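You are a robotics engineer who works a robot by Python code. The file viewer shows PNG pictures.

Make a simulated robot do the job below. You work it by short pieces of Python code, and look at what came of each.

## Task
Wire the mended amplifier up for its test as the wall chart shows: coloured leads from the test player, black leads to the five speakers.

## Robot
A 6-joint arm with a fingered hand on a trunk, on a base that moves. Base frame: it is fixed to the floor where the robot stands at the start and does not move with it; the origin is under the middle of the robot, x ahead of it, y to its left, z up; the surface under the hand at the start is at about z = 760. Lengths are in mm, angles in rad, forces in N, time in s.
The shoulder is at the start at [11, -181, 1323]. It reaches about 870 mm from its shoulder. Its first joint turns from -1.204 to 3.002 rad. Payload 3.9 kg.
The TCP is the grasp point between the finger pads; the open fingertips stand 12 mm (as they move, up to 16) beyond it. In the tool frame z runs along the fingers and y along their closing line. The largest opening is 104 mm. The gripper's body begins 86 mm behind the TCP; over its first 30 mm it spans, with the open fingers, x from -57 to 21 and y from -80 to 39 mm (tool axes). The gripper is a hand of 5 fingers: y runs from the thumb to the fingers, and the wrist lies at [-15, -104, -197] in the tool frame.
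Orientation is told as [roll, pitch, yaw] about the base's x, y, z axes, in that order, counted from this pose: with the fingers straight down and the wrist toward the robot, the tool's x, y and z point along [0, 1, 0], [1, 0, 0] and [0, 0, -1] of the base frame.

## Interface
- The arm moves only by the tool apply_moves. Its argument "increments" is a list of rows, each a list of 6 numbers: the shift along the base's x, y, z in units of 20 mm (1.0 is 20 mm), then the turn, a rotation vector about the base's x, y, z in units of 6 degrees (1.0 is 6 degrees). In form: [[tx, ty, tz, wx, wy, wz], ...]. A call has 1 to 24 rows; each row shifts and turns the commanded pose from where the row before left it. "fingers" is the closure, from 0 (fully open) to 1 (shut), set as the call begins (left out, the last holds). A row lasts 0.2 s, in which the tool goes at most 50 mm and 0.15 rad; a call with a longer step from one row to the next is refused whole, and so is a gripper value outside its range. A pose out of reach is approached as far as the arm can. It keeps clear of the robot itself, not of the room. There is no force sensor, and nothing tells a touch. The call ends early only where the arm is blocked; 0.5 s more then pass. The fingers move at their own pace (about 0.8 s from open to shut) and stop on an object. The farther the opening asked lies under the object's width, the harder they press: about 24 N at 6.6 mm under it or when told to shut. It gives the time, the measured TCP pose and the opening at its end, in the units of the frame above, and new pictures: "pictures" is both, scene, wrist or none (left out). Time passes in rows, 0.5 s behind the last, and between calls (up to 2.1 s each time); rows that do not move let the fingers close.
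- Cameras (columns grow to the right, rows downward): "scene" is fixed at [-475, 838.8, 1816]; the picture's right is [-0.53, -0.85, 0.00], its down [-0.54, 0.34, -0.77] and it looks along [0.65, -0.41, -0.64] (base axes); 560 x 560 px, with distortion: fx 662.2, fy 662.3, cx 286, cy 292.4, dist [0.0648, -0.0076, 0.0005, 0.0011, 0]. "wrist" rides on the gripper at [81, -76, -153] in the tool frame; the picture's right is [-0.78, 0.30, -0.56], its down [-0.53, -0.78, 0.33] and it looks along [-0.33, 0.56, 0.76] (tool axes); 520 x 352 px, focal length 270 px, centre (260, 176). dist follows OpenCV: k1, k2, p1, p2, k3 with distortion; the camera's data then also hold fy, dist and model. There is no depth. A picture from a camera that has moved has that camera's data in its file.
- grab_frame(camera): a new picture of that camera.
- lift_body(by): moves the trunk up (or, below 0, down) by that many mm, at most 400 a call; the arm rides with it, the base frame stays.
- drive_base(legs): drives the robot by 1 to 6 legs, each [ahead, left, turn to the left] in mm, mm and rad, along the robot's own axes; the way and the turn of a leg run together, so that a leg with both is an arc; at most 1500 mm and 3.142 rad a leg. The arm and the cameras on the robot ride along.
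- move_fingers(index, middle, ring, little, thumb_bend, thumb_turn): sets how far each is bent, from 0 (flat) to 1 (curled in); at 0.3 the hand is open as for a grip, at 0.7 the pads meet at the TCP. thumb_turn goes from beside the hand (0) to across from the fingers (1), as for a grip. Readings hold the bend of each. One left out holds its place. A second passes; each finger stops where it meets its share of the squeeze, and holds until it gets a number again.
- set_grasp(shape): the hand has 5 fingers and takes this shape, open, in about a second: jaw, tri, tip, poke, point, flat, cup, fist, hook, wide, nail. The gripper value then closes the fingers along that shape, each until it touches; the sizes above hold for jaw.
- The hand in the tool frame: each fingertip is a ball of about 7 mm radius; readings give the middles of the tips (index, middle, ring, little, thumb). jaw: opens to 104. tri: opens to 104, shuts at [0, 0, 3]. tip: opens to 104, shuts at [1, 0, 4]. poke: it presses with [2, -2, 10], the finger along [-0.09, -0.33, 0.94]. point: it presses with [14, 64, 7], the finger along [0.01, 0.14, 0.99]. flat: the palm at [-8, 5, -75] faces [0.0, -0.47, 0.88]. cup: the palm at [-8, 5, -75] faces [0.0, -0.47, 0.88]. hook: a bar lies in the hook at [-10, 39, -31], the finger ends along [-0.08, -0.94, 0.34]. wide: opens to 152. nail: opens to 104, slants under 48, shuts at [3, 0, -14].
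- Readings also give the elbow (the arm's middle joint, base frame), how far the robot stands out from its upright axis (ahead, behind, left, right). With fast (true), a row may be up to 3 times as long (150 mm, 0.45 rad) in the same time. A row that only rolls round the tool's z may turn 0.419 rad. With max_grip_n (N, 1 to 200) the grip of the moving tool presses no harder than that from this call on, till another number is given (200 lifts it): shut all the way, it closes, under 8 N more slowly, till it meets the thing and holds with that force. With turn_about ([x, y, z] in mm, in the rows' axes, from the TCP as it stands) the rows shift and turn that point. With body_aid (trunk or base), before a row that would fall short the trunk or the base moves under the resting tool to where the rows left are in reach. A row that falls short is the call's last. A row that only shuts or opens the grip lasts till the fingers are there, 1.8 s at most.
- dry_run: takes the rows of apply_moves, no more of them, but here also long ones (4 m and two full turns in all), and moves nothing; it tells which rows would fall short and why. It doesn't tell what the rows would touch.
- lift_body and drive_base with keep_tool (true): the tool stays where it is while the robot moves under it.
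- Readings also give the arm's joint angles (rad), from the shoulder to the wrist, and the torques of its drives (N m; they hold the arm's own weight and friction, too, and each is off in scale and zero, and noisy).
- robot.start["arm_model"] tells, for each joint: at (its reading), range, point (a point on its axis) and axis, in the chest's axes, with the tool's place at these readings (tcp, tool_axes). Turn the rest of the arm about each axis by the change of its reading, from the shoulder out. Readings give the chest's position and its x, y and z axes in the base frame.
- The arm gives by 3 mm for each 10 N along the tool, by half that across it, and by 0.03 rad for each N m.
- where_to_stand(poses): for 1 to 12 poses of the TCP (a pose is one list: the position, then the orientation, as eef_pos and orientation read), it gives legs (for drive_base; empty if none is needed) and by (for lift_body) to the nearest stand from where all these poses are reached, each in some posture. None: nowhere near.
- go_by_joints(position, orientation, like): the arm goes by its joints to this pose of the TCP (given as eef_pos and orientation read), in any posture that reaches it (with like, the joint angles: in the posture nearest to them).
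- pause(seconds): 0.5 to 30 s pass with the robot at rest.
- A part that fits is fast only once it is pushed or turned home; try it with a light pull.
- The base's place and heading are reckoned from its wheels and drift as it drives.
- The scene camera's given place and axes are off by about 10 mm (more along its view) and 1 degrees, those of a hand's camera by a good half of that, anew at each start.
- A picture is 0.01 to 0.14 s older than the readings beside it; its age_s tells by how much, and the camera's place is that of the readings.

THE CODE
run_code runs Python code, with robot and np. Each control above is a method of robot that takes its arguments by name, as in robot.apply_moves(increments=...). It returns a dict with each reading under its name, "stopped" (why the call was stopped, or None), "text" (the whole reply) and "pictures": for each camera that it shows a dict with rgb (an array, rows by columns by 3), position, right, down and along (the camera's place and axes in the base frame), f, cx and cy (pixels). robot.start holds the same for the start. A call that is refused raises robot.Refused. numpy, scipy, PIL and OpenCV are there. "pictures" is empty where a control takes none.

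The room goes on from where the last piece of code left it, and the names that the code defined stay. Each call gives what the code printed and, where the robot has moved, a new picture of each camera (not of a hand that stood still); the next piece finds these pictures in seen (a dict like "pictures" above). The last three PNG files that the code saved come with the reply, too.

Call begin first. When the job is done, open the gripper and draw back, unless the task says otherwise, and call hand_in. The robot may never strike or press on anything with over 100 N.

Request:
begin()

```text
The code runs in /workdir/runs/start0.
time: 0.0
eef_pos: [468.2, -345.8, 938.1]
orientation: [0.002, -0.001, 0.0]
opening: 103.4
shape: jaw
bend: [0.3, 0.3, 0.3, 0.3, 0.3, 0.97]
fingertips: [[6.1, 57.5, 2.9], [-11.2, 59.6, 3.9], [-28.0, 59.7, -0.1], [-42.4, 56.9, -19.3], [0.0, -59.0, 1.9]]
joint angles: [0.101, 0.478, 0.0, 1.93, 0.414, -1.347, 0.166]
joint torques: [10.52, 7.62, 0.45, 6.11, -0.86, 0.78, 0.1]
elbow: [69.0, -332.3, 1034.8]
trunk travel left (down, up): [-425.0, 32.0]
robot x, y, heading: [2.2, 0.6, -0.001]
stands out: [544.0, 284.0, 284.0, 409.0]
chest position: [-29.2, -4.1, 1322.3]
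chest axes: [[1.0, 0.0, -0.0039], [0.0, 1.0, 0.003], [0.0039, -0.003, 1.0]]
at 0 s; pictures: scene, wrist
```

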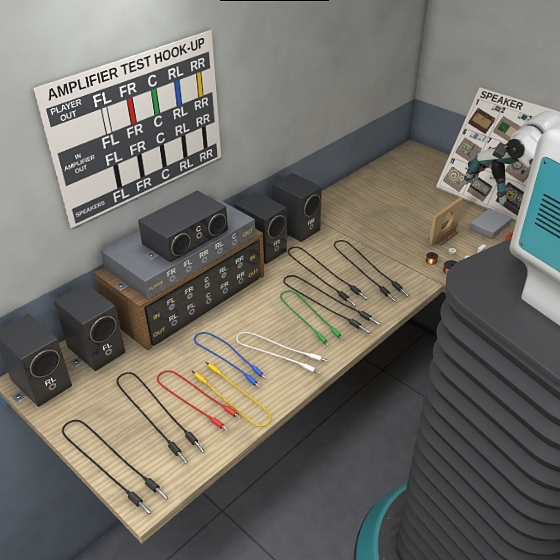

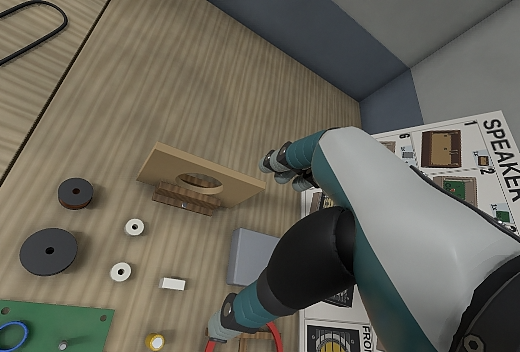

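```python
from PIL import Image
import cv2, json
s=robot.start
for k,v in s.items():
    if k not in('pictures','text'): print(k,v)
for c,p in s['pictures'].items():
    print(c,{k:v for k,v in p.items() if k!='rgb'})
im=s['pictures']['scene']['rgb']
def up(im,box,sc,name):
    x0,y0,x1,y1=box
    Image.fromarray(im[y0:y1,x0:x1]).resize((int((x1-x0)*sc),int((y1-y0)*sc)),Image.LANCZOS).save(name)
up(im,(20,20,240,240),5,'a.png')
up(im,(0,160,340,420),4,'b.png')
up(im,(40,220,430,540),3.5,'c.png')
```

```text
stopped None
time 0.0
eef_pos [468.2, -345.8, 938.1]
orientation [0.002, -0.001, 0.0]
opening 103.4
shape jaw
bend [0.3, 0.3, 0.3, 0.3, 0.3, 0.97]
fingertips [[6.1, 57.5, 2.9], [-11.2, 59.6, 3.9], [-28.0, 59.7, -0.1], [-42.4, 56.9, -19.3], [0.0, -59.0, 1.9]]
joint angles [0.101, 0.478, 0.0, 1.93, 0.414, -1.347, 0.166]
joint torques [10.52, 7.62, 0.45, 6.11, -0.86, 0.78, 0.1]
elbow [69.0, -332.3, 1034.8]
trunk travel left (down, up) [-425.0, 32.0]
robot x, y, heading [2.2, 0.6, -0.001]
stands out [544.0, 284.0, 284.0, 409.0]
chest position [-29.2, -4.1, 1322.3]
chest axes [[1.0, 0.0, -0.0039], [0.0, 1.0, 0.003], [0.0039, -0.003, 1.0]]
arm_model {'at': [0.10175, 0.47822, 0.0, 1.92981, 0.41294, -1.34809, 0.16581], 'range': [[-1.15192, 2.96706], [-0.40143, 2.56563], [0.0, 0.0], [0.03491, 2.51327], [-2.86234, 2.86234], [-2.00713, 2.00713], [-3.00197, 3.00197]], 'point': [[39.5, -107.6, 1.4], [39.5, -177.3, 1.6], [48.5, -223.3, -85.9], [99.2, -330.5, -287.2], [199.4, -327.6, -271.5], [392.9, -354.9, -181.5], [426.1, -355.2, -225.3]], 'axis': [[0.0, -1.0, 0.003], [-0.9948, -0.0003, -0.102], [0.0, 0.0, 0.0], [-0.0469, -0.8865, 0.4604], [0.8996, 0.1629, 0.4053], [0.1313, -0.9858, 0.1047], [0.6049, -0.004, -0.7963]], 'slides': [False, False, False, False, False, False, False],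 'tcp': [498.1, -340.9, -378.4], 'tool_axes': [[0.0001, 1.0, -0.005], [1.0, -0.0001, 0.0039], [0.0039, -0.005, -1.0]]}
scene {'position': array([-475. ,  838.8, 1816. ]), 'right': array([-0.5292, -0.8485,  0.    ]), 'down': array([-0.5412,  0.3375, -0.7702]), 'along': array([ 0.6535, -0.4076, -0.6378]), 'f': 662.2, 'cx': 286.0, 'cy': 292.4, 'fy': 662.3, 'dist': array([ 0.0648, -0.0076,  0.0005,  0.0011,  0.    ]), 'model': 'radial', 'age_s': 0.04}
wrist {'position': array([ 391.5, -263.9, 1091.1]), 'right': array([ 0.2947, -0.7769,  0.5564]), 'down': array([-0.7781, -0.533 , -0.3323]), 'along': array([ 0.5547, -0.3351, -0.7616]), 'f': 269.9, 'cx': 260.0, 'cy': 176.0, 'age_s': 0.018}
at 0 s; pictures: a.png, b.png, c.png
```

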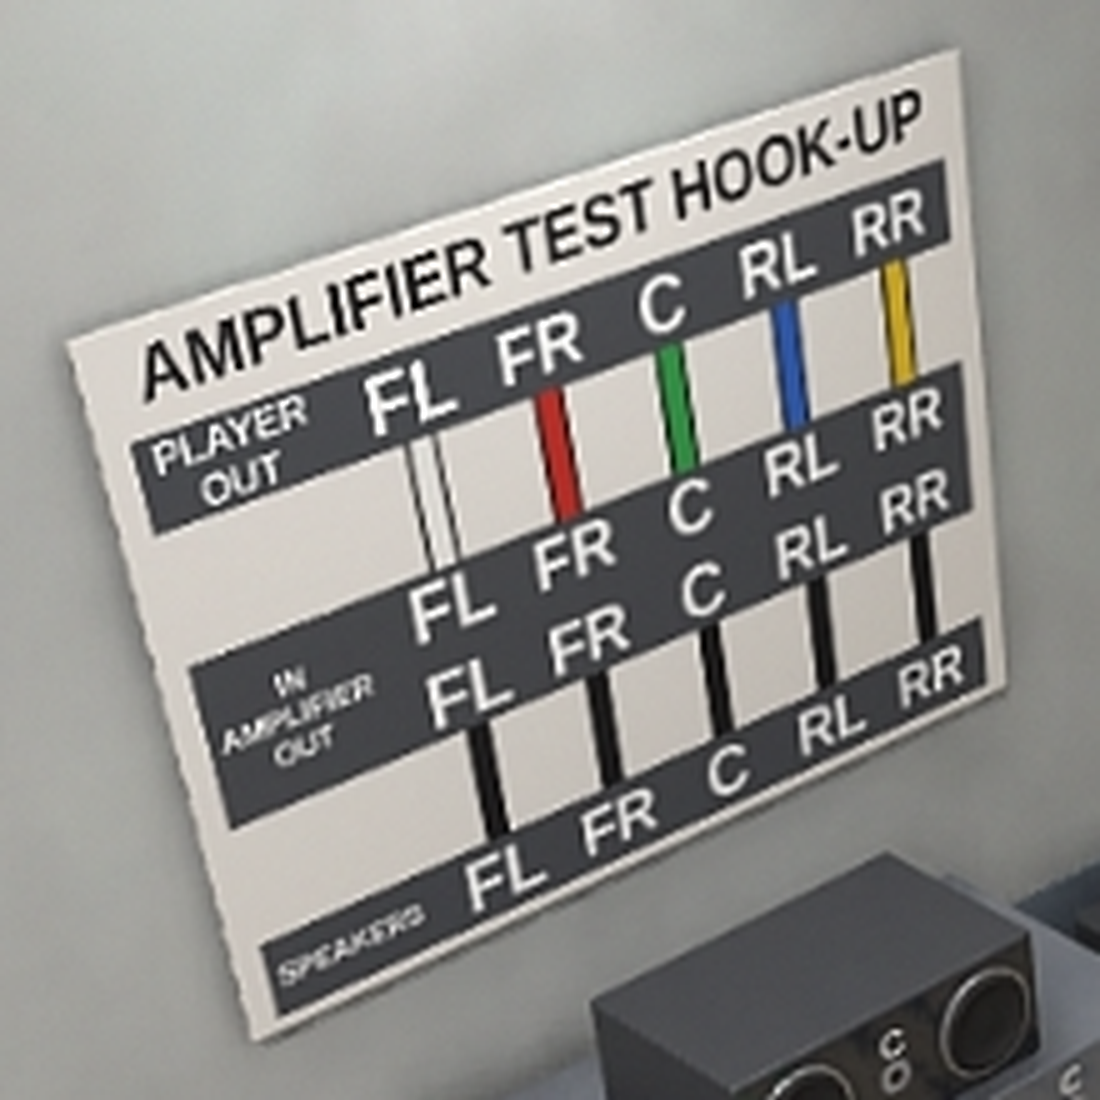

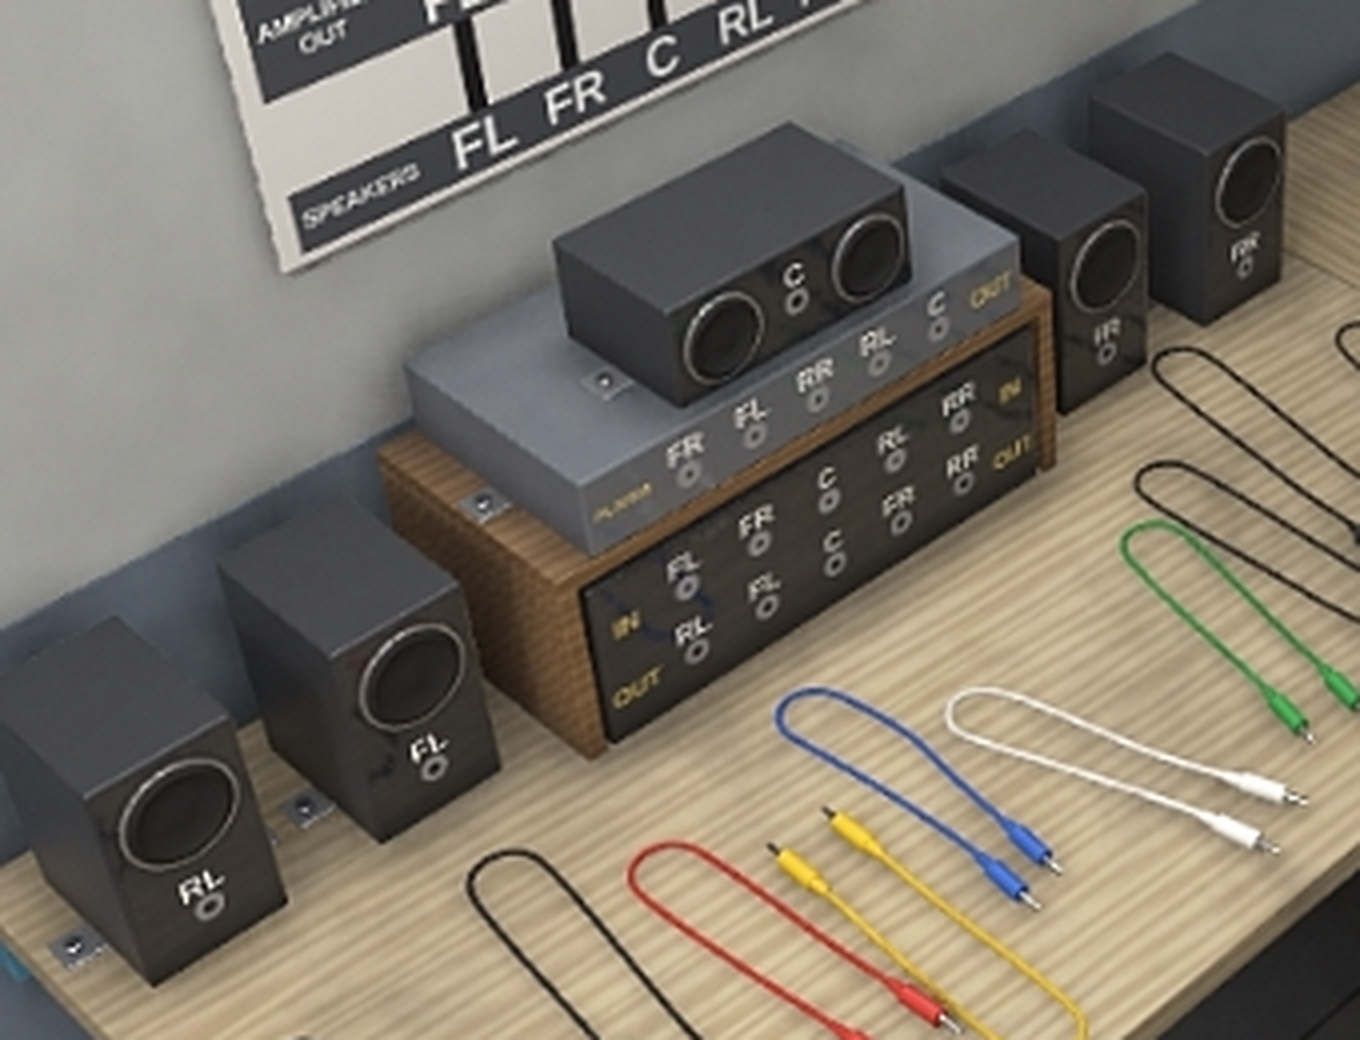

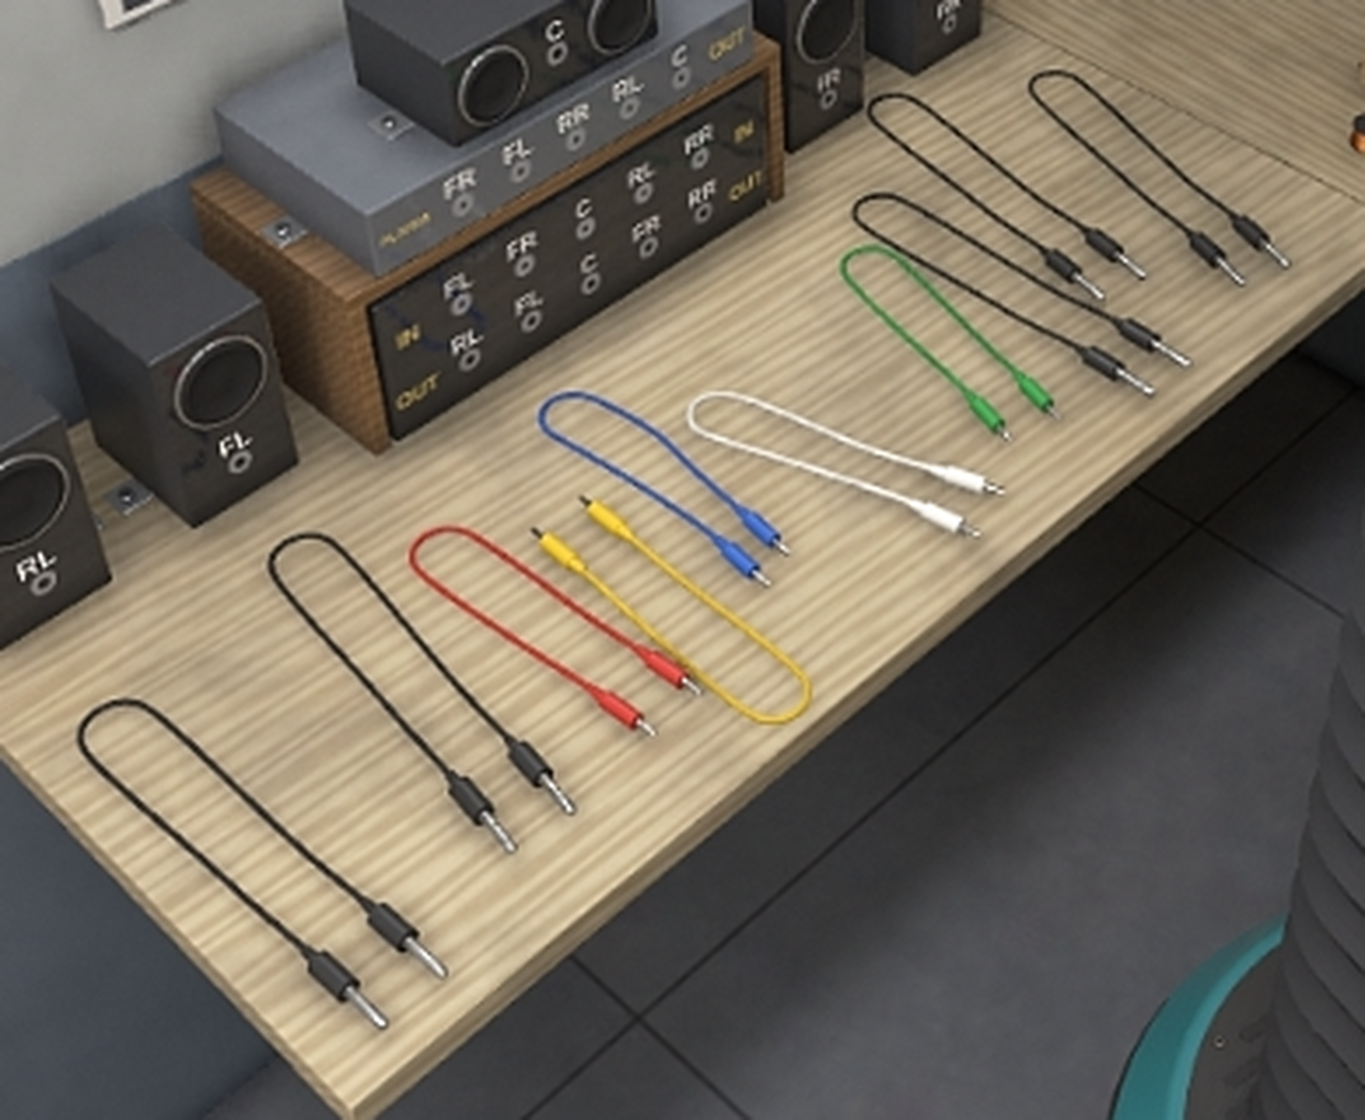

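```python
import time
from scipy.spatial.transform import Rotation as Rot
np.set_printoptions(precision=2,suppress=True,linewidth=160)
SC=s['pictures']['scene']
def ray(cam,u,v):
    if 'dist' in cam:
        K=np.array([[cam['f'],0,cam['cx']],[0,cam['fy'],cam['cy']],[0,0,1]])
        x,y=cv2.undistortPoints(np.array([[[u,v]]],float),K,np.array(cam['dist']))[0,0]
    else:
        x,y=(u-cam['cx'])/cam['f'],(v-cam['cy'])/cam['f']
    d=x*np.array(cam['right'])+y*np.array(cam['down'])+np.array(cam['along'])
    return d/np.linalg.norm(d)
def onplane(cam,u,v,val,ax=2):
    d=ray(cam,u,v);p=np.array(cam['position'])
    return p+d*(val-p[ax])/d[ax]
def proj(cam,P):
    P=np.atleast_2d(P)-np.array(cam['position'])
    x=P@cam['right'];y=P@cam['down'];z=P@cam['along']
    x=x/z;y=y/z
    if 'dist' in cam:
        k1,k2,p1,p2,k3=cam['dist'];r2=x*x+y*y
        g=1+k1*r2+k2*r2**2+k3*r2**3
        x,y=x*g+2*p1*x*y+p2*(r2+2*x*x),y*g+p1*(r2+2*y*y)+2*p2*x*y
        return np.c_[cam['cx']+cam['f']*x,cam['cy']+cam['fy']*y]
    return np.c_[cam['cx']+cam['f']*x,cam['cy']+cam['f']*y]
def c2(u,v): return (40+u/3.5-.5,220+v/3.5-.5)
def b2(u,v): return (u/4-.5,160+v/4-.5)
for n,p in dict(corner=c2(352,1105),edge=c2(1360,285),leftedge=c2(0,742),ampL=b2(592,757),ampR=b2(1055,468),RLa=b2(155,985),RLb=b2(287,902),FLa=b2(383,841),FLb=b2(500,770),FRa=b2(1064,413),FRb=b2(1147,362),RRa=b2(1205,323),RRb=b2(1282,278),RLback=b2(45,870)).items():
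    print(n,onplane(SC,*p,760))
for n,p in dict(k1a=(333,975),k1at=(385,1025),k1b=(392,927),k1bt=(444,975),k1loop=(95,708),k2a=(471,800),k2b=(531,765),k2loop=(285,540),ra=(618,710),rat=(655,733),rb=(667,670),rloop=(425,533),ya=(556,548),yb=(602,514),yloop=(795,712),ba=(740,558),bb=(762,530),bloop=(550,400),wa=(943,518),wb=(965,480),wloop=(695,400),ga=(987,413),gb=(1035,393),gloop=(852,253),k3a=(1103,363),k3b=(1138,333),k3loop=(860,200),k4a=(1063,267),k4b=(1101,243),k4loop=(875,98),k5a=(1205,247),k5b=(1248,230),k5loop=(1035,75)).items():
    print(n,onplane(SC,*c2(*p),765))
```

```text
corner [184.61 723.41 760.  ]
edge [ 394.77 -114.46  760.  ]
leftedge [499.35 805.91 760.  ]
ampL [603.33 535.46 760.  ]
ampR [692.46 179.68 760.  ]
RLa [566.86 789.4  760.  ]
RLb [586.96 714.74 760.  ]
FLa [602.93 656.88 760.  ]
FLb [621.03 583.09 760.  ]
FRa [739.91 144.91 760.  ]
FRb [759.44  68.07 760.  ]
RRa [777.03   9.9  760.  ]
RRb [794.41 -66.1  760.  ]
RLback [678.42 815.88 760.  ]
k1a [254.22 704.91 765.  ]
k1at [213.32 693.53 765.  ]
k1b [264.52 668.27 765.  ]
k1bt [223.72 656.9  765.  ]
k1loop [490.1 754.  765. ]
k2a [316.6  599.86 765.  ]
k2b [320.57 561.6  765.  ]
k2loop [556.89 615.26 765.  ]
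ra [329.33 502.58 765.  ]
rat [303.47 492.35 765.  ]
rb [340.42 464.86 765.  ]
rloop [516.51 540.09 765.  ]
ya [462.01 477.06 765.  ]
yb [472.82 439.95 765.  ]
yloop [274.24 417.3  765.  ]
ba [394.64 385.16 765.  ]
bb [407.86 361.95 765.  ]
bloop [583.97 421.75 765.  ]
wa [356.93 260.84 765.  ]
wb [377.29 230.59 765.  ]
wloop [533.23 340.6  765.  ]
ga [420.86 183.9  765.  ]
gb [419.92 146.07 765.  ]
gloop [607.96 172.36 765.  ]
k3a [419.93  90.23 765.  ]
k3b [431.83  51.84 765.  ]
k3loop [656.64 135.35 765.  ]
k4a [515.92  54.1  765.  ]
k4b [523.31  15.42 765.  ]
k4loop [758.69  58.16 765.  ]
k5a [480.54 -44.66 765.  ]
k5b [479.42 -82.83 765.  ]
k5loop [718.29 -64.58 765.  ]
at 0 s; pictures: none, as the robot has not moved
```

```python
R0=np.array([[0,1,0],[1,0,0],[0,0,-1.]]).T
def o2R(o): return Rot.from_euler('xyz',o).as_matrix()@R0
def R2o(R): return Rot.from_matrix(R@R0.T).as_euler('xyz')
class G: pass
g=G(); g.r=s; g.log=[]
def upd(r):
    g.r=r; g.p=np.array(r['eef_pos'],float); g.R=o2R(r['orientation']); g.q=np.array(r['joint angles'])
    if r.get('stopped'): print('STOPPED',r['stopped'])
    return r
upd(s)
def rows_to(p0,Ra,p1,Rb,step=30,rstep=0.12):
    d=np.array(p1)-p0; w=Rot.from_matrix(Rb@Ra.T).as_rotvec()
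    n=int(max(1,np.ceil(np.linalg.norm(d)/step),np.ceil(np.linalg.norm(w)/rstep)))
    return [list(np.r_[d/n/20,w/n/np.radians(6)])]*n
def run_rows(rows,**kw):
    pic=kw.pop('pictures',None)
    for i in range(0,len(rows),24):
        k=dict(kw)
        if pic and i+24>=len(rows): k['pictures']=pic
        r=upd(robot.apply_moves(increments=[[float(x) for x in a] for a in rows[i:i+24]],**k))
        if r.get('stopped'): break
    return r
r=run_rows(rows_to(g.p,g.R,g.p+[0,0,100],g.R))
print(r['text'])
for sh in ['tri','tip','nail']:
    r=upd(robot.set_grasp(shape=sh)); print(sh,r['opening'],r['bend'],r['fingertips'])
    for f in [0.5,0.7,0.85,1]:
        r=upd(robot.apply_moves(increments=[[0]*6]*3,fingers=f)); print('  ',f,r['opening'],r['bend'],r['fingertips'])
print(r['text'])
```

```text
time: 1.9
eef_pos: [468.9, -345.2, 1038.7]
orientation: [0.002, 0.001, 0.0]
opening: 103.4
shape: jaw
bend: [0.3, 0.3, 0.3, 0.3, 0.3, 0.97]
fingertips: [[6.1, 57.5, 2.9], [-11.2, 59.6, 3.9], [-28.0, 59.7, -0.1], [-42.4, 56.9, -19.3], [0.0, -59.0, 1.9]]
joint angles: [0.239, 0.599, 0.0, 2.087, 0.543, -1.599, 0.283]
joint torques: [11.94, 8.36, 0.74, 5.08, -0.9, 0.71, 0.03]
elbow: [102.4, -365.5, 1063.6]
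joints allow a turn about the tool's z of: [1.396, -1.396]
trunk travel left (down, up): [-425.0, 32.0]
robot x, y, heading: [2.2, 0.6, -0.001]
stands out: [545.0, 284.0, 284.0, 445.0]
chest position: [-29.1, -4.3, 1322.3]
chest axes: [[1.0, 0.0, -0.0039], [0.0, 1.0, 0.0032], [0.0039, -0.0032, 1.0]]
tri 102.1 [0.31, 0.3, 0.92, 0.92, 0.3, 0.97] [[8.9, 58.4, 2.9], [-8.8, 58.7, 3.9], [-25.0, -7.1, -50.2], [-37.0, -9.9, -55.7], [0.0, -59.0, 1.9]]
   0.5 50.8 [0.5, 0.51, 0.95, 0.96, 0.51, 1.0] [[7.8, 33.3, 4.3], [-9.0, 31.8, 3.4], [-24.9, -7.4, -55.0], [-35.3, -7.7, -61.7], [0.2, -33.4, 2.3]]
   0.7 30.5 [0.58, 0.58, 0.95, 0.96, 0.58, 1.0] [[9.2, 22.7, 4.3], [-9.3, 22.1, 4.0], [-24.9, -7.4, -55.0], [-36.7, -7.5, -61.6], [-0.6, -22.3, 2.5]]
   0.85 14.2 [0.63, 0.64, 0.95, 0.96, 0.65, 1.0] [[9.4, 15.2, 4.4], [-9.8, 15.1, 4.1], [-24.9, -7.4, -55.0], [-37.0, -8.1, -60.2], [-0.5, -15.4, 2.9]]
   1 0.0 [0.7, 0.71, 0.99, 1.0, 0.7, 1.0] [[8.3, 3.4, 3.7], [-8.4, 2.3, 1.7], [-25.5, -7.1, -60.6], [-36.3, -8.6, -67.3], [1.0, -0.2, 1.5]]
tip 94.7 [0.32, 0.91, 0.97, 0.98, 0.34, 0.98] [[0.9, 54.8, 4.1], [-8.5, -6.1, -43.5], [-23.7, -6.6, -58.2], [-35.7, -8.5, -63.3], [-0.6, -55.6, 2.3]]
   0.5 50.1 [0.5, 0.93, 0.95, 0.96, 0.51, 1.0] [[0.0, 33.8, 3.4], [-9.4, -4.4, -46.7], [-25.1, -6.9, -54.9], [-36.6, -8.1, -61.2], [-0.1, -34.7, 2.5]]
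   0.7 29.0 [0.58, 0.93, 0.95, 0.96, 0.59, 1.0] [[-0.2, 22.1, 4.5], [-9.4, -4.4, -46.7], [-25.1, -6.9, -54.9], [-36.0, -8.1, -61.5], [0.1, -24.5, 2.8]]
   0.85 11.1 [0.64, 0.93, 0.95, 0.96, 0.65, 1.0] [[0.4, 14.1, 4.4], [-9.4, -4.4, -46.7], [-25.3, -7.0, -56.3], [-36.0, -8.1, -61.5], [0.0, -14.9, 3.6]]
   1 0.0 [0.7, 0.97, 0.99, 1.0, 0.72, 1.0] [[2.5, 3.8, 4.3], [-9.1, -4.0, -53.1], [-24.1, -6.7, -61.1], [-36.3, -7.8, -67.8], [-1.7, -4.1, 1.8]]
nail 95.6 [0.32, 0.94, 0.97, 0.97, 0.33, 0.98] [[0.3, 55.5, 2.9], [-9.0, -4.8, -48.3], [-25.5, -7.1, -58.0], [-35.3, -10.1, -64.1], [-0.2, -52.9, 3.9]]
   0.5 52.6 [0.59, 0.95, 0.97, 0.97, 0.38, 1.0] [[0.8, 30.3, -9.9], [-9.1, -4.3, -49.7], [-25.5, -7.1, -58.0], [-36.0, -8.3, -63.6], [0.0, -30.4, -12.0]]
   0.7 31.9 [0.7, 0.93, 0.95, 0.96, 0.5, 1.0] [[2.3, 23.1, -14.4], [-8.6, -4.7, -46.9], [-25.1, -7.5, -55.0], [-36.3, -7.7, -61.7], [1.7, -24.2, -15.0]]
   0.85 15.8 [0.73, 0.93, 0.95, 0.96, 0.5, 1.0] [[3.8, 14.3, -14.1], [-8.6, -4.7, -46.9], [-25.1, -7.5, -55.0], [-36.3, -7.7, -61.7], [1.8, -15.3, -14.9]]
   1 0.0 [0.77, 0.98, 1.0, 1.0, 0.5, 1.0] [[4.8, 2.5, -14.0], [-9.6, -3.6, -54.7], [-25.1, -7.4, -62.4], [-35.8, -6.9, -68.3], [3.4, -7.1, -16.0]]
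time: 23.3
eef_pos: [468.4, -345.9, 1040.3]
orientation: [0.002, -0.001, 0.0]
opening: 0.0
shape: nail
bend: [0.77, 0.98, 1.0, 1.0, 0.5, 1.0]
fingertips: [[4.8, 2.5, -14.0], [-9.6, -3.6, -54.7], [-25.1, -7.4, -62.4], [-35.8, -6.9, -68.3], [3.4, -7.1, -16.0]]
joint angles: [0.239, 0.6, 0.0, 2.089, 0.545, -1.6, 0.283]
joint torques: [11.36, 8.12, 0.74, 5.09, -0.78, 0.7, 0.12]
elbow: [106.5, -366.7, 1069.1]
joints allow a turn about the tool's z of: [1.396, -1.396]
trunk travel left (down, up): [-425.0, 32.0]
robot x, y, heading: [2.2, 0.6, -0.001]
stands out: [517.0, 284.0, 284.0, 445.0]
chest position: [-29.0, -4.2, 1322.3]
chest axes: [[1.0, 0.0, -0.004], [0.0, 1.0, 0.0031], [0.004, -0.0031, 1.0]]
at 23 s; pictures: scene, wrist
```

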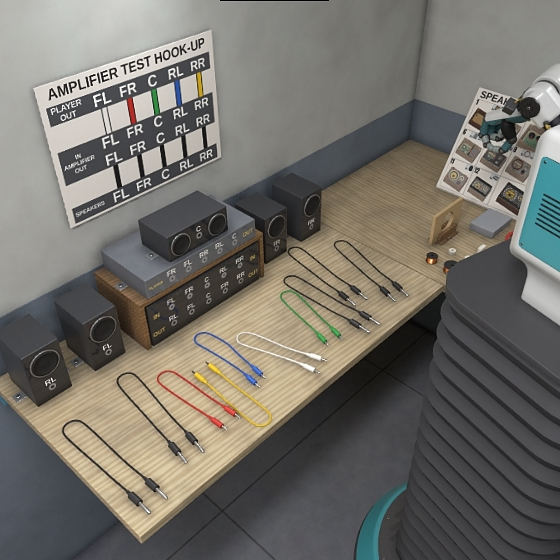

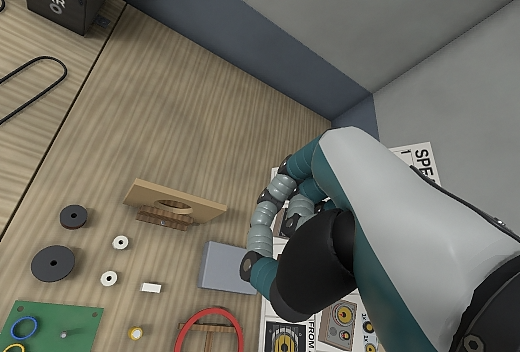

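```python
from scipy.optimize import least_squares
AM=s['arm_model']; AT=np.array(AM['at']); PT=np.array(AM['point']); AX=np.array(AM['axis']); RG=np.array(AM['range'])
IDX=[0,1,3,4,5,6]
for i in IDX: AX[i]/=np.linalg.norm(AX[i])
TCP0=np.array(AM['tcp']); TR0=Rot.from_matrix(np.array(AM['tool_axes']).T).as_matrix()
def rodr(a,t):
    K=np.array([[0,-a[2],a[1]],[a[2],0,-a[0]],[-a[1],a[0],0]]); return np.eye(3)+np.sin(t)*K+(1-np.cos(t))*K@K
def fkc(q,full=False):
    R=np.eye(3);t=np.zeros(3);pts=[];axs=[]
    for i in IDX:
        pts.append(R@PT[i]+t);axs.append(R@AX[i])
        Ri=rodr(AX[i],q[i]-AT[i]); t=t+R@(PT[i]-Ri@PT[i]); R=R@Ri
    if full: return R@TCP0+t,R@TR0,np.array(pts),np.array(axs)
    return R@TCP0+t,R@TR0
def chest(r=None):
    r=r or g.r
    return np.array(r['chest position']),np.array(r['chest axes']).T
def ikc(p,R,q0,it=40):
    q=np.array(q0,float)
    for k in range(it):
        pp,RR,pts,axs=fkc(q,True)
        e=np.r_[(p-pp)/300,Rot.from_matrix(R@RR.T).as_rotvec()]
        n=np.linalg.norm(e)
        if n<1e-4: return q,True
        J=np.r_[np.cross(axs,pp-pts).T/300,axs.T]
        dq=np.linalg.solve(J.T@J+(1e-4+0.02*n*n)*np.eye(6),J.T@e)
        m=np.abs(dq).max()
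        if m>0.6: dq*=0.6/m
        q[IDX]+=dq
    return q,False
def margin(q): return min(min(q[i]-RG[i,0],RG[i,1]-q[i]) for i in IDX)
def iks(p,R,cp,cR):
    pc=cR.T@(np.array(p)-cp);Rc=cR.T@R;out=[]
    for q0 in ([0.5,0.5,0,1.4,0,-1,0],[0.5,0.5,0,1.4,1.5,1,0],[0.5,0.5,0,1.4,-1.5,-1,2],[0.8,.2,0,1.2,1.5,-1,-2]):
        q,ok=ikc(pc,Rc,q0)
        if ok:
            for qq in (q,q+np.array([0,0,0,0,np.pi,-2*q[5],np.pi])):
                qq,ok=ikc(pc,Rc,qq)
                qq=(qq+np.pi)%(2*np.pi)-np.pi
                if ok and not any(np.abs(qq-o).max()<0.02 for o in out): out.append(qq)
            if len(out)>=2 and max(margin(o) for o in out)>0: break
    return sorted(out,key=lambda q:-margin(q))
cp,cR=chest(); pp,RR=fkc(g.q); print(cp+cR@pp,g.p,R2o(cR@RR))
PSI=np.radians(14.07)
def Rz(a): return Rot.from_euler('z',a).as_matrix()
def toolR(dang,th,variant=1,roll=0):
    # plug direction d at heading dang; th = lean; roll about d
    d=np.array([np.cos(dang),np.sin(dang),0]);Z=np.array([0,0,1.])
    x=variant*(d*np.cos(th)+Z*np.sin(th)); z=d*np.sin(th)-Z*np.cos(th)
    return rodr(d,roll)@np.c_[x,np.cross(z,x),z]
# bench frame study: chest at (u=-29+30, v=0, z)
for cz in (1322,1150):
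  cp=np.array([0,0,cz])
  for var in (1,-1):
    for th in (0,20,40):
      for nm,dang,u,z in (('ins',0,690,830),('pick',np.pi,450,770)):
        line=[]
        for v in (-500,-350,-200,-50,100,250):
            o=iks([u,v,z],toolR(dang,np.radians(th),var),cp,np.eye(3))
            line.append('%5.2f'%margin(o[0]) if o else '  -  ')
        print(cz,var,th,nm,' '.join(line))
```

```text
[ 467.81 -342.49 1042.03] [ 468.4 -345.9 1040.3] [-0.  0.  0.]
1322 1 0 ins   -     -     -     -     -     -  
1322 1 0 pick   -    0.44  0.53  0.42  0.16   -  
1322 1 20 ins   -     -     -     -     -     -  
1322 1 20 pick   -     -    0.30  0.39  0.04   -  
1322 1 40 ins   -    0.36  0.23   -     -     -  
1322 1 40 pick   -     -     -     -     -     -  
1322 -1 0 ins   -     -     -     -     -     -  
1322 -1 0 pick  0.73  0.44  0.31 -0.02   -     -  
1322 -1 20 ins   -     -     -     -     -     -  
1322 -1 20 pick  0.41  0.40  0.17  0.08   -     -  
1322 -1 40 ins   -     -    0.54  0.28   -     -  
1322 -1 40 pick   -     -     -     -     -     -  
1150 1 0 ins   -     -     -     -     -     -  
1150 1 0 pick  0.17  0.21  0.21  0.15  0.06 -0.21
1150 1 20 ins  0.46  0.44  0.33  0.07   -     -  
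1150 1 20 pick   -   -0.05 -0.03  0.01  0.14 -0.08
1150 1 40 ins  0.72  0.44  0.32 -0.01   -     -  
1150 1 40 pick   -     -   -0.14 -0.06  0.18   -  
1150 -1 0 ins   -     -     -     -     -     -  
1150 -1 0 pick  0.23  0.12  0.02 -0.28 -0.47   -  
1150 -1 20 ins   -     -    0.44  0.42  0.20   -  
1150 -1 20 pick  0.12 -0.03 -0.06 -0.17 -0.17   -  
1150 -1 40 ins   -    0.60  0.72  0.45  0.17   -  
1150 -1 40 pick  0.15 -0.10 -0.21 -0.24   -     -
at 23 s; pictures: none, as the robot has not moved
```

```python
RB=Rz(PSI)
def B2W(p): return RB@np.array(p,float)
def W2B(p): return np.array(p,float)@RB
def drive_to(u,v,h,**kw):
    x,y,a=g.r['robot x, y, heading']
    t=B2W([u,v,0]); d=Rz(-a)@(t-[x,y,0])
    da=(PSI+h)-a
    legs=[]
    if np.hypot(d[0],d[1])>3: legs.append([float(d[0]),float(d[1]),0.])
    if abs(da)>0.004: legs.append([0.,0.,float(da)])
    if legs: upd(robot.drive_base(legs=legs,**kw))
    x,y,a=g.r['robot x, y, heading']; print('base',W2B([x,y,0])[:2],round(a-PSI,3))
upd(robot.apply_moves(increments=[[0]*6]*2,fingers=0.7))
r=upd(robot.drive_base(legs=[[0,0,float(PSI)]]))
drive_to(0,300,0)
print(g.r['text']); print(W2B(g.p))
```

```text
base [ -3.07 299.53] 0.0
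time: 28.4
eef_pos: [465.9, 71.9, 1040.5]
orientation: [-0.001, 0.0, 0.246]
opening: 31.2
shape: nail
bend: [0.7, 0.93, 0.95, 0.96, 0.5, 1.0]
fingertips: [[2.0, 22.2, -13.9], [-8.6, -3.8, -46.8], [-25.1, -7.2, -54.3], [-36.7, -8.1, -63.0], [2.2, -23.8, -14.5]]
joint angles: [0.239, 0.599, 0.0, 2.093, 0.543, -1.602, 0.283]
joint torques: [10.7, 8.9, 0.28, 4.69, -0.74, 0.76, 0.15]
elbow: [118.1, -39.9, 1060.7]
trunk travel left (down, up): [-425.0, 32.0]
robot x, y, heading: [-75.8, 289.8, 0.246]
stands out: [533.0, 299.0, 292.0, 444.0]
chest position: [-100.0, 281.2, 1322.4]
chest axes: [[0.97, 0.2432, -0.004], [-0.2432, 0.97, 0.0021], [0.0044, -0.0011, 1.0]]
[ 469.4   -43.52 1040.5 ]
at 28 s; pictures: scene, wrist
```

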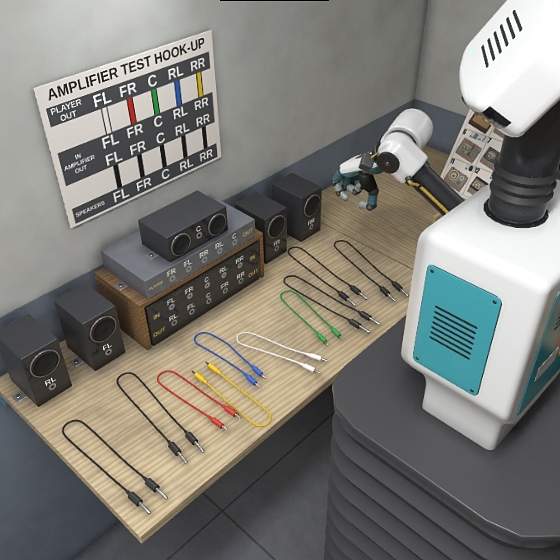

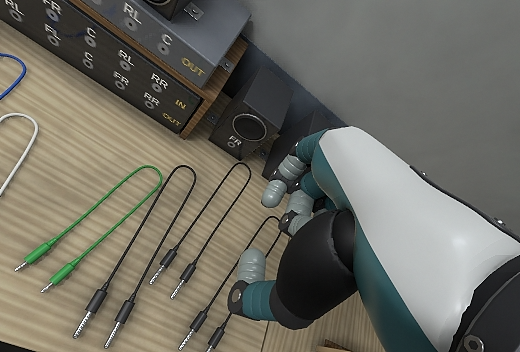

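```python
def camB(c):
    d=dict(c)
    for k in('position','right','down','along'): d[k]=W2B(c[k])
    return d
SCB=camB(SC)
socks_px={'OUT_RL':(697,651),'OUT_FL':(767,606),'OUT_C':(835,563),'OUT_FR':(901,522),'OUT_RR':(963,483),'IN_FL':(687,587),'IN_FR':(759,543),'IN_C':(829,501),'IN_RL':(895,460),'IN_RR':(959,421),
 'P_FR':(689,474),'P_FL':(755,436),'P_RR':(818,399),'P_RL':(879,363),'P_C':(938,329),'S_C':(797,300),'S_RL':(209,906),'S_FL':(433,768),'S_FR':(1106,352),'S_RR':(1246,267)}
for n,p in dict(ampL=b2(592,757),ampR=b2(1055,468),faceL=b2(610,744),faceR=b2(1040,475),RLa=b2(155,985),RLb=b2(287,902),FLa=b2(383,841),FLb=b2(500,770),FRa=b2(1064,413),FRb=b2(1147,362),RRa=b2(1205,323),RRb=b2(1282,278),RLback=b2(45,870)).items():
    print(n,onplane(SCB,*p,760))
print('amp top',onplane(SCB,*b2(561,588),715,0))
W=camB(seen['wrist'])
up(seen['wrist']['rgb'],(0,0,300,200),4,'a.png')
up(seen['scene']['rgb'],(320,100,460,220),8,'b.png')
for n,p in socks_px.items(): print(n,onplane(SCB,*b2(*p),715 if n[0] in 'OI' else 744 if n[0]=='S' else 735,0))
```

```text
ampL [715.41 372.72 760.  ]
ampR [715.36   5.95 760.  ]
faceL [716.57 359.29 760.  ]
faceR [717.12  17.72 760.  ]
RLa [741.76 627.91 760.  ]
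RLb [743.11 550.6  760.  ]
FLa [744.53 490.6  760.  ]
FLb [744.15 414.62 760.  ]
FRa [752.94 -39.32 760.  ]
FRb [ 753.21 -118.59  760.  ]
RRa [ 756.13 -179.3   760.  ]
RRb [ 754.5  -257.24  760.  ]
RLback [856.41 626.48 760.  ]
amp top [715.   372.79 886.53]
OUT_RL [715.   294.04 789.59]
OUT_FL [715.   241.94 791.09]
OUT_C [715.   189.45 792.08]
OUT_FR [715.   136.6  792.51]
OUT_RR [715.    85.1  793.28]
IN_FL [715.   294.5  838.51]
IN_FR [715.   242.2  839.36]
IN_C [715.   189.39 839.65]
IN_RL [715.   137.57 840.94]
IN_RR [715.    85.51 841.65]
P_FR [735.   269.43 894.42]
P_FL [735.   221.91 894.93]
P_RR [735.   174.85 895.92]
P_RL [735.   127.7  897.01]
P_C [735.   80.6 897.5]
S_C [744.   175.83 961.44]
S_RL [744.   589.28 787.04]
S_FL [744.   453.12 789.25]
S_FR [744.   -70.27 797.96]
S_RR [ 744.   -206.58  798.76]
at 28 s; pictures: a.png, b.png
```

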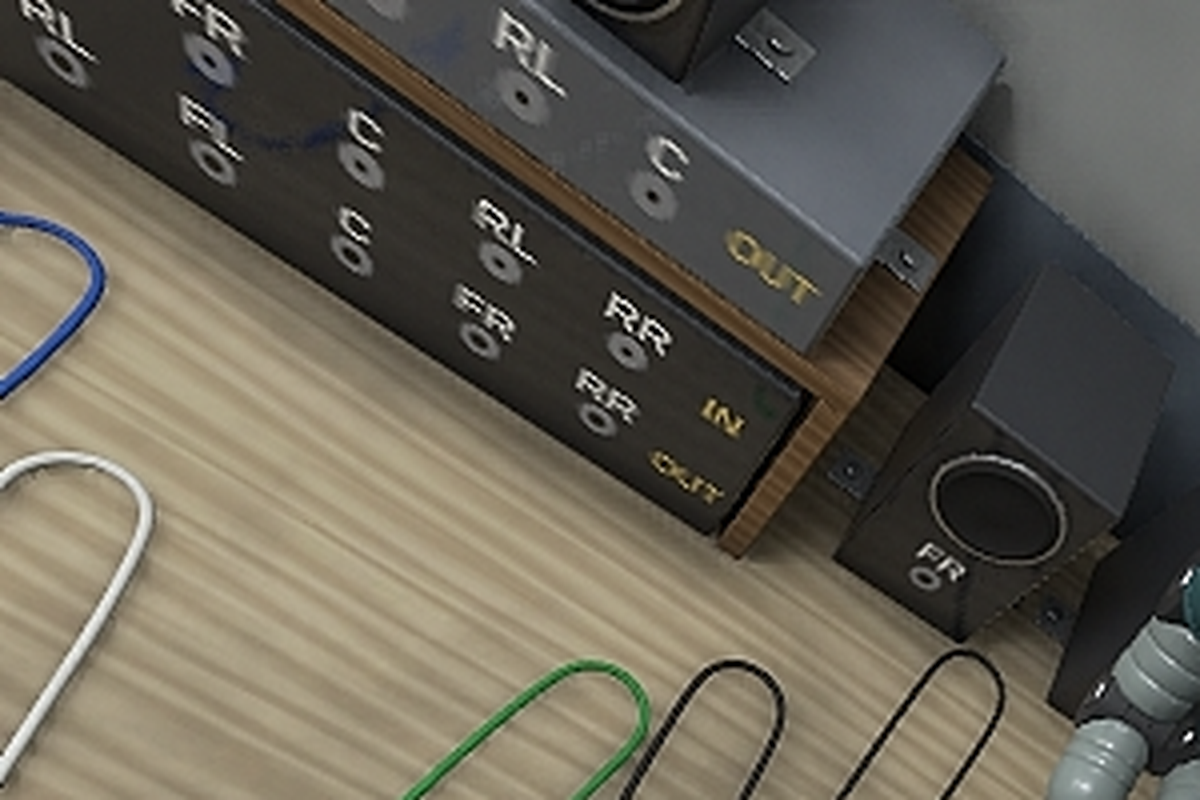

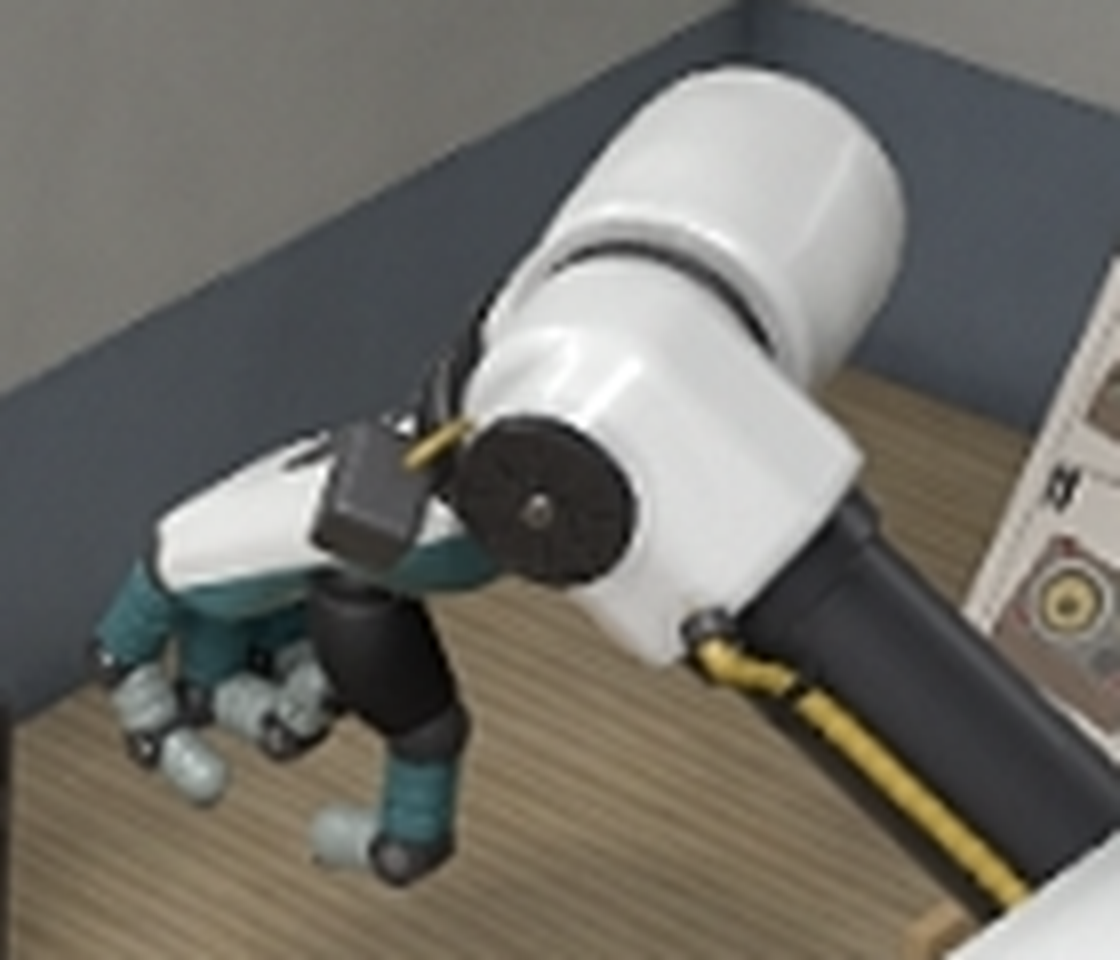

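```python
def chest_at(u,v,h,cz): 
    R=Rz(h); return np.array([u,v,0])+R@[-31,-3,cz],R
t0=time.time()
th=np.radians(25)
for h in (0,0.5):
  for cz in (1320,1240,1160):
    print('h',h,'cz',cz)
    cp,cR=chest_at(20,0,h,cz)
    for nm,dang,u,z in (('ins',0,680,800),('insH',0,760,960),('pick',np.pi,430,768),('pick',np.pi,540,768),('pick+',np.pi+.6,480,768),('pick-',np.pi-.6,480,768),('mid+',np.pi/2,550,850),('mid-',-np.pi/2,550,850)):
        line=[]
        for v in (-450,-300,-150,0,150):
            o=iks([u,v,z],toolR(dang,th),cp,cR)
            line.append('%5.2f[%4.1f %4.1f %4.1f]'%(margin(o[0]),*o[0][4:]) if o else ' '*10+'-'+' '*10)
        print('  %6s'%nm,' '.join(line))
print(time.time()-t0)
```

```text
h 0 cz 1320
     ins           -                     -                     -                     -                     -          
    insH           -                     -                     -                     -                     -          
    pick           -                     -            0.28[-2.4  1.6  1.4]  0.29[-2.5  1.5  1.5]           -          
    pick           -                     -                     -                     -                     -          
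   pick+           -                     -                     -                     -                     -          
   pick-           -                     -            0.52[ 0.9 -1.5 -1.0]  0.40[-2.3  1.2  2.0]  0.14[-2.4  0.9  2.0]
    mid+  0.80[ 1.2 -1.1 -0.5]  0.80[ 0.8 -1.1 -0.0]  0.42[ 0.4 -1.1  0.1]  0.04[ 0.0 -1.0  0.1] -0.23[-0.4 -0.8  0.3]
    mid-           -                     -                     -                     -                     -          
h 0 cz 1240
     ins  0.12[ 2.7  0.9 -1.5]  0.35[-0.8 -1.1  2.0]  0.13[-1.0 -1.2  2.3]           -                     -          
    insH           -            0.33[ 2.5  1.2 -1.4]           -                     -                     -          
    pick           -            0.13[-2.3  1.9  1.3]  0.13[-2.3  1.9  1.6]  0.23[-2.5  1.8  1.8]  0.10[-2.6  1.5  1.8]
    pick           -                     -                     -                     -                     -          
   pick+           -                     -                     -                     -                     -          
   pick-           -            0.43[-2.0  1.6  1.7]  0.49[-2.1  1.5  2.1]  0.41[-2.4  1.4  2.2]  0.14[-2.6  1.3  2.3]
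    mid+  0.83[ 1.2 -1.2 -0.2]  0.78[ 0.8 -1.2  0.2]  0.43[ 0.4 -1.4  0.2]  0.00[-2.8  1.2 -3.0] -0.19[ 3.1  1.1 -3.0]
    mid-           -                     -                     -                     -                     -          
h 0 cz 1160
     ins  0.60[-0.5 -1.1  1.7]  0.34[-0.7 -1.3  1.8]  0.23[ 2.3  1.5 -1.4]           -                     -          
    insH           -            0.17[-0.7 -1.3  1.9]           -                     -                     -          
    pick           -           -0.07[-2.2  2.1  1.5] -0.05[-2.2  2.1  1.8]  0.03[-2.5  2.0  1.9]  0.06[-2.7  1.8  2.0]
    pick           -                     -                     -                     -                     -          
   pick+           -                     -           -0.11[-2.8  2.1  1.1]           -                     -          
   pick-           -            0.29[-1.9  1.7  2.0]  0.34[-2.1  1.7  2.3]  0.38[-2.4  1.6  2.4]  0.10[-2.7  1.5  2.4]
    mid+  0.72[ 1.2 -1.3 -0.0]  0.63[ 0.9 -1.4  0.3]  0.43[ 0.4 -1.6  0.3] -0.01[-2.9  1.4 -2.9] -0.12[ 3.0  1.3 -3.0]
    mid-           -           -0.20[ 2.7  2.2 -0.2]           -                     -                     -          
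h 0.5 cz 1320
     ins  0.67[-0.2 -0.9  2.2]  0.76[-0.4 -1.2  2.2]  0.55[-0.7 -1.3  2.3]  0.45[ 2.4  1.4 -0.8]           -          
    insH  0.73[-0.1 -1.2  1.9]  0.59[-0.3 -1.4  2.0]  0.51[-0.6 -1.5  2.1]  0.14[-0.8 -1.4  2.4]           -          
    pick           -            0.42[ 1.6 -1.6 -1.5]  0.49[-1.7  1.5  1.6]  0.53[-2.0  1.5  1.8]  0.51[-2.3  1.4  1.9]
    pick           -                     -                     -                     -                     -          
   pick+           -                     -            0.24[-2.4  1.7  1.0]           -                     -          
   pick-           -            0.82[ 1.9 -1.2 -1.1]  0.94[ 1.5 -1.1 -0.7]  0.75[-1.8  1.1  2.2]  0.56[-2.2  1.0  2.4]
    mid+  0.55[-0.3  0.6  2.0]  0.37[ 0.5 -0.1  1.3]  0.66[ 0.5 -0.7  0.9]  0.56[ 0.1 -1.0  0.7]  0.17[-0.2 -0.9  0.7]
    mid-           -           -0.09[ 0.1 -2.1 -2.9] -0.11[ 0.0 -2.1 -2.7]           -                     -          
h 0.5 cz 1240
     ins  0.82[ 0.0 -1.2  2.1]  0.57[-0.3 -1.4  2.1]  0.49[-0.6 -1.5  2.2]  0.36[ 2.4  1.6 -1.1]           -          
    insH  0.63[-0.0 -1.4  1.8]  0.41[-0.3 -1.6  1.9]  0.35[-0.6 -1.7  1.9]  0.39[-0.8 -1.6  2.2]           -          
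    pick           -            0.54[ 1.9 -1.5 -1.3]  0.49[ 1.6 -1.5 -0.9]  0.41[-1.9  1.6  2.1]  0.44[-2.3  1.6  2.1]
    pick           -                     -            0.30[-1.9  1.7  1.6]  0.39[-2.1  1.6  1.8]  0.45[ 0.8 -1.6 -1.0]
   pick+           -            0.02[-2.2  2.0  0.9]  0.00[-2.2  2.0  1.3]  0.06[-2.4  1.9  1.4]           -          
   pick-           -            0.82[-1.0  1.2  1.8]  0.80[-1.4  1.1  2.2]  0.72[ 1.0 -1.3 -0.3]  0.38[-2.3  1.2  2.6]
    mid+           -                     -            0.62[-2.2  0.4 -1.9]  0.49[ 0.2 -1.2  0.7]  0.12[-0.2 -1.2  0.6]
    mid- -0.07[-2.9  2.1 -0.2] -0.32[-2.9  2.3  0.1] -0.41[-3.1  2.4  0.3] -0.20[ 0.0 -2.2 -2.5]           -          
h 0.5 cz 1160
     ins  0.63[ 0.2 -1.4  2.2]  0.36[-0.2 -1.6  2.1]  0.30[-0.6 -1.7  2.0]  0.31[-0.8 -1.7  2.2]           -          
    insH  0.48[-0.0 -1.5  1.7]  0.27[-0.3 -1.7  1.8]  0.22[-0.6 -1.8  1.8]  0.27[-0.8 -1.7  2.1]           -          
    pick  0.32[ 2.2 -1.7 -1.7]  0.57[-0.9  1.4  1.5]  0.62[ 1.8 -1.4 -0.8]  0.31[-1.8  1.7  2.3]  0.28[-2.2  1.7  2.3]
    pick           -            0.10[-1.8  1.9  1.4]  0.20[-1.8  1.8  1.8]  0.25[-2.0  1.8  2.0]  0.38[-2.2  1.6  2.1]
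   pick+ -0.18[ 1.0 -2.2 -2.2] -0.11[-1.9  2.1  1.1] -0.14[-2.0  2.1  1.5] -0.12[-2.2  2.1  1.6]  0.08[-2.5  1.9  1.6]
   pick-  0.40[ 2.5 -1.4 -1.4]           -            0.67[-1.1  0.9  2.3]  0.53[ 1.1 -1.4 -0.0]  0.37[ 0.6 -1.6 -0.2]
    mid+           -                     -                     -            0.38[-2.5  1.2 -2.2]  0.08[-0.3 -1.4  0.6]
    mid- -0.28[-2.8  2.3 -0.2] -0.52[-2.9  2.5  0.1] -0.63[-3.1  2.6  0.2] -0.50[ 0.0 -2.5 -2.5]           -          
10.022273540496826
at 28 s; pictures: none, as the robot has not moved
```

```python
def upd(r):
    g.r=r; g.pw=np.array(r['eef_pos'],float); g.Rw=o2R(r['orientation']); g.q=np.array(r['joint angles'])
    g.p=W2B(g.pw); g.R=RB.T@g.Rw; g.tips=np.array(r['fingertips'])
    if r.get('stopped'): print('STOPPED',r['stopped'])
    return r
upd(g.r)
def chestB():
    cp,cR=chest(); return W2B(cp),RB.T@cR
def interp(p0,Ra,p1,Rb,step=30,rstep=0.12):
    d=np.array(p1,float)-p0; w=Rot.from_matrix(Rb@Ra.T).as_rotvec()
    n=int(max(1,np.ceil(np.linalg.norm(d)/step),np.ceil(np.linalg.norm(w)/rstep)))
    return [(p0+d*k/n,Rot.from_rotvec(w*k/n).as_matrix()@Ra) for k in range(1,n+1)]
def path(wps,p0=None,Ra=None,**kw):
    p0=g.p if p0 is None else p0; Ra=g.R if Ra is None else Ra; out=[]
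    for p,R in wps:
        out+=interp(p0,Ra,p,R,**kw); p0,Ra=np.array(p,float),R
    return out
def check(P,q=None,ch=None,verbose=True):
    cp,cR=ch or chestB(); q=g.q.copy() if q is None else q.copy(); mm=9;jump=0;minq6=9
    for i,(p,R) in enumerate(P):
        qn,ok=ikc(cR.T@(p-cp),cR.T@R,q)
        if not ok:
            if verbose: print('IK fail at',i,'of',len(P),p)
            return -9,q
        jump=max(jump,np.abs(qn-q).max()); q=qn; mm=min(mm,margin(q)); minq6=min(minq6,abs(q[5]))
    if verbose: print('margin %.2f jump %.2f minq6 %.2f'%(mm,jump,minq6),q)
    return mm,q
def P2rows(P,p0,Ra):
    rows=[]
    for p,R in P:
        rows.append(list(np.r_[B2W(p-p0)/20,B2W(Rot.from_matrix(R@Ra.T).as_rotvec())/np.radians(6)])); p0,Ra=p,R
    return rows
def go(wps,step=30,rstep=0.12,minm=0.03,verbose=False,**kw):
    P=path(wps,step=step,rstep=rstep); m,q=check(P,verbose=verbose)
    if m<minm: 
        check(P); raise RuntimeError('path not ok')
    r=run_rows(P2rows(P,g.p,g.R),**kw)
    e=g.p-P[-1][0]; er=Rot.from_matrix(g.R@P[-1][1].T).as_rotvec()
    if verbose or np.linalg.norm(e)>2.5: print('at',g.p,'err',e,np.degrees(er))
    return r
drive_to(20,330,0.6)
upd(robot.lift_body(by=-80,keep_tool=True))
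print(g.r['text']); print(g.p)
```

```text
base [ 24.31 335.15] 0.588
time: 32.9
eef_pos: [512.5, 443.5, 1041.6]
orientation: [0.0, -0.001, 0.835]
opening: 31.2
shape: nail
bend: [0.7, 0.93, 0.95, 0.96, 0.5, 1.0]
fingertips: [[2.0, 22.2, -13.9], [-8.6, -3.8, -46.8], [-25.1, -7.2, -54.3], [-36.7, -8.1, -63.0], [2.2, -23.8, -14.5]]
joint angles: [0.422, 0.707, 0.0, 2.182, 0.698, -1.785, 0.391]
joint torques: [11.56, 8.44, 0.59, 3.48, -0.86, 0.77, 0.09]
elbow: [332.4, 166.1, 1018.7]
trunk travel left (down, up): [-345.0, 112.0]
robot x, y, heading: [-57.9, 331.0, 0.833]
stands out: [533.0, 301.0, 284.0, 477.0]
chest position: [-68.0, 310.0, 1243.4]
chest axes: [[0.6708, 0.7409, -0.0343], [-0.7412, 0.6712, 0.0032], [0.0254, 0.0233, 0.9994]]
[ 604.94  305.6  1041.6 ]
at 33 s; pictures: scene, wrist
```

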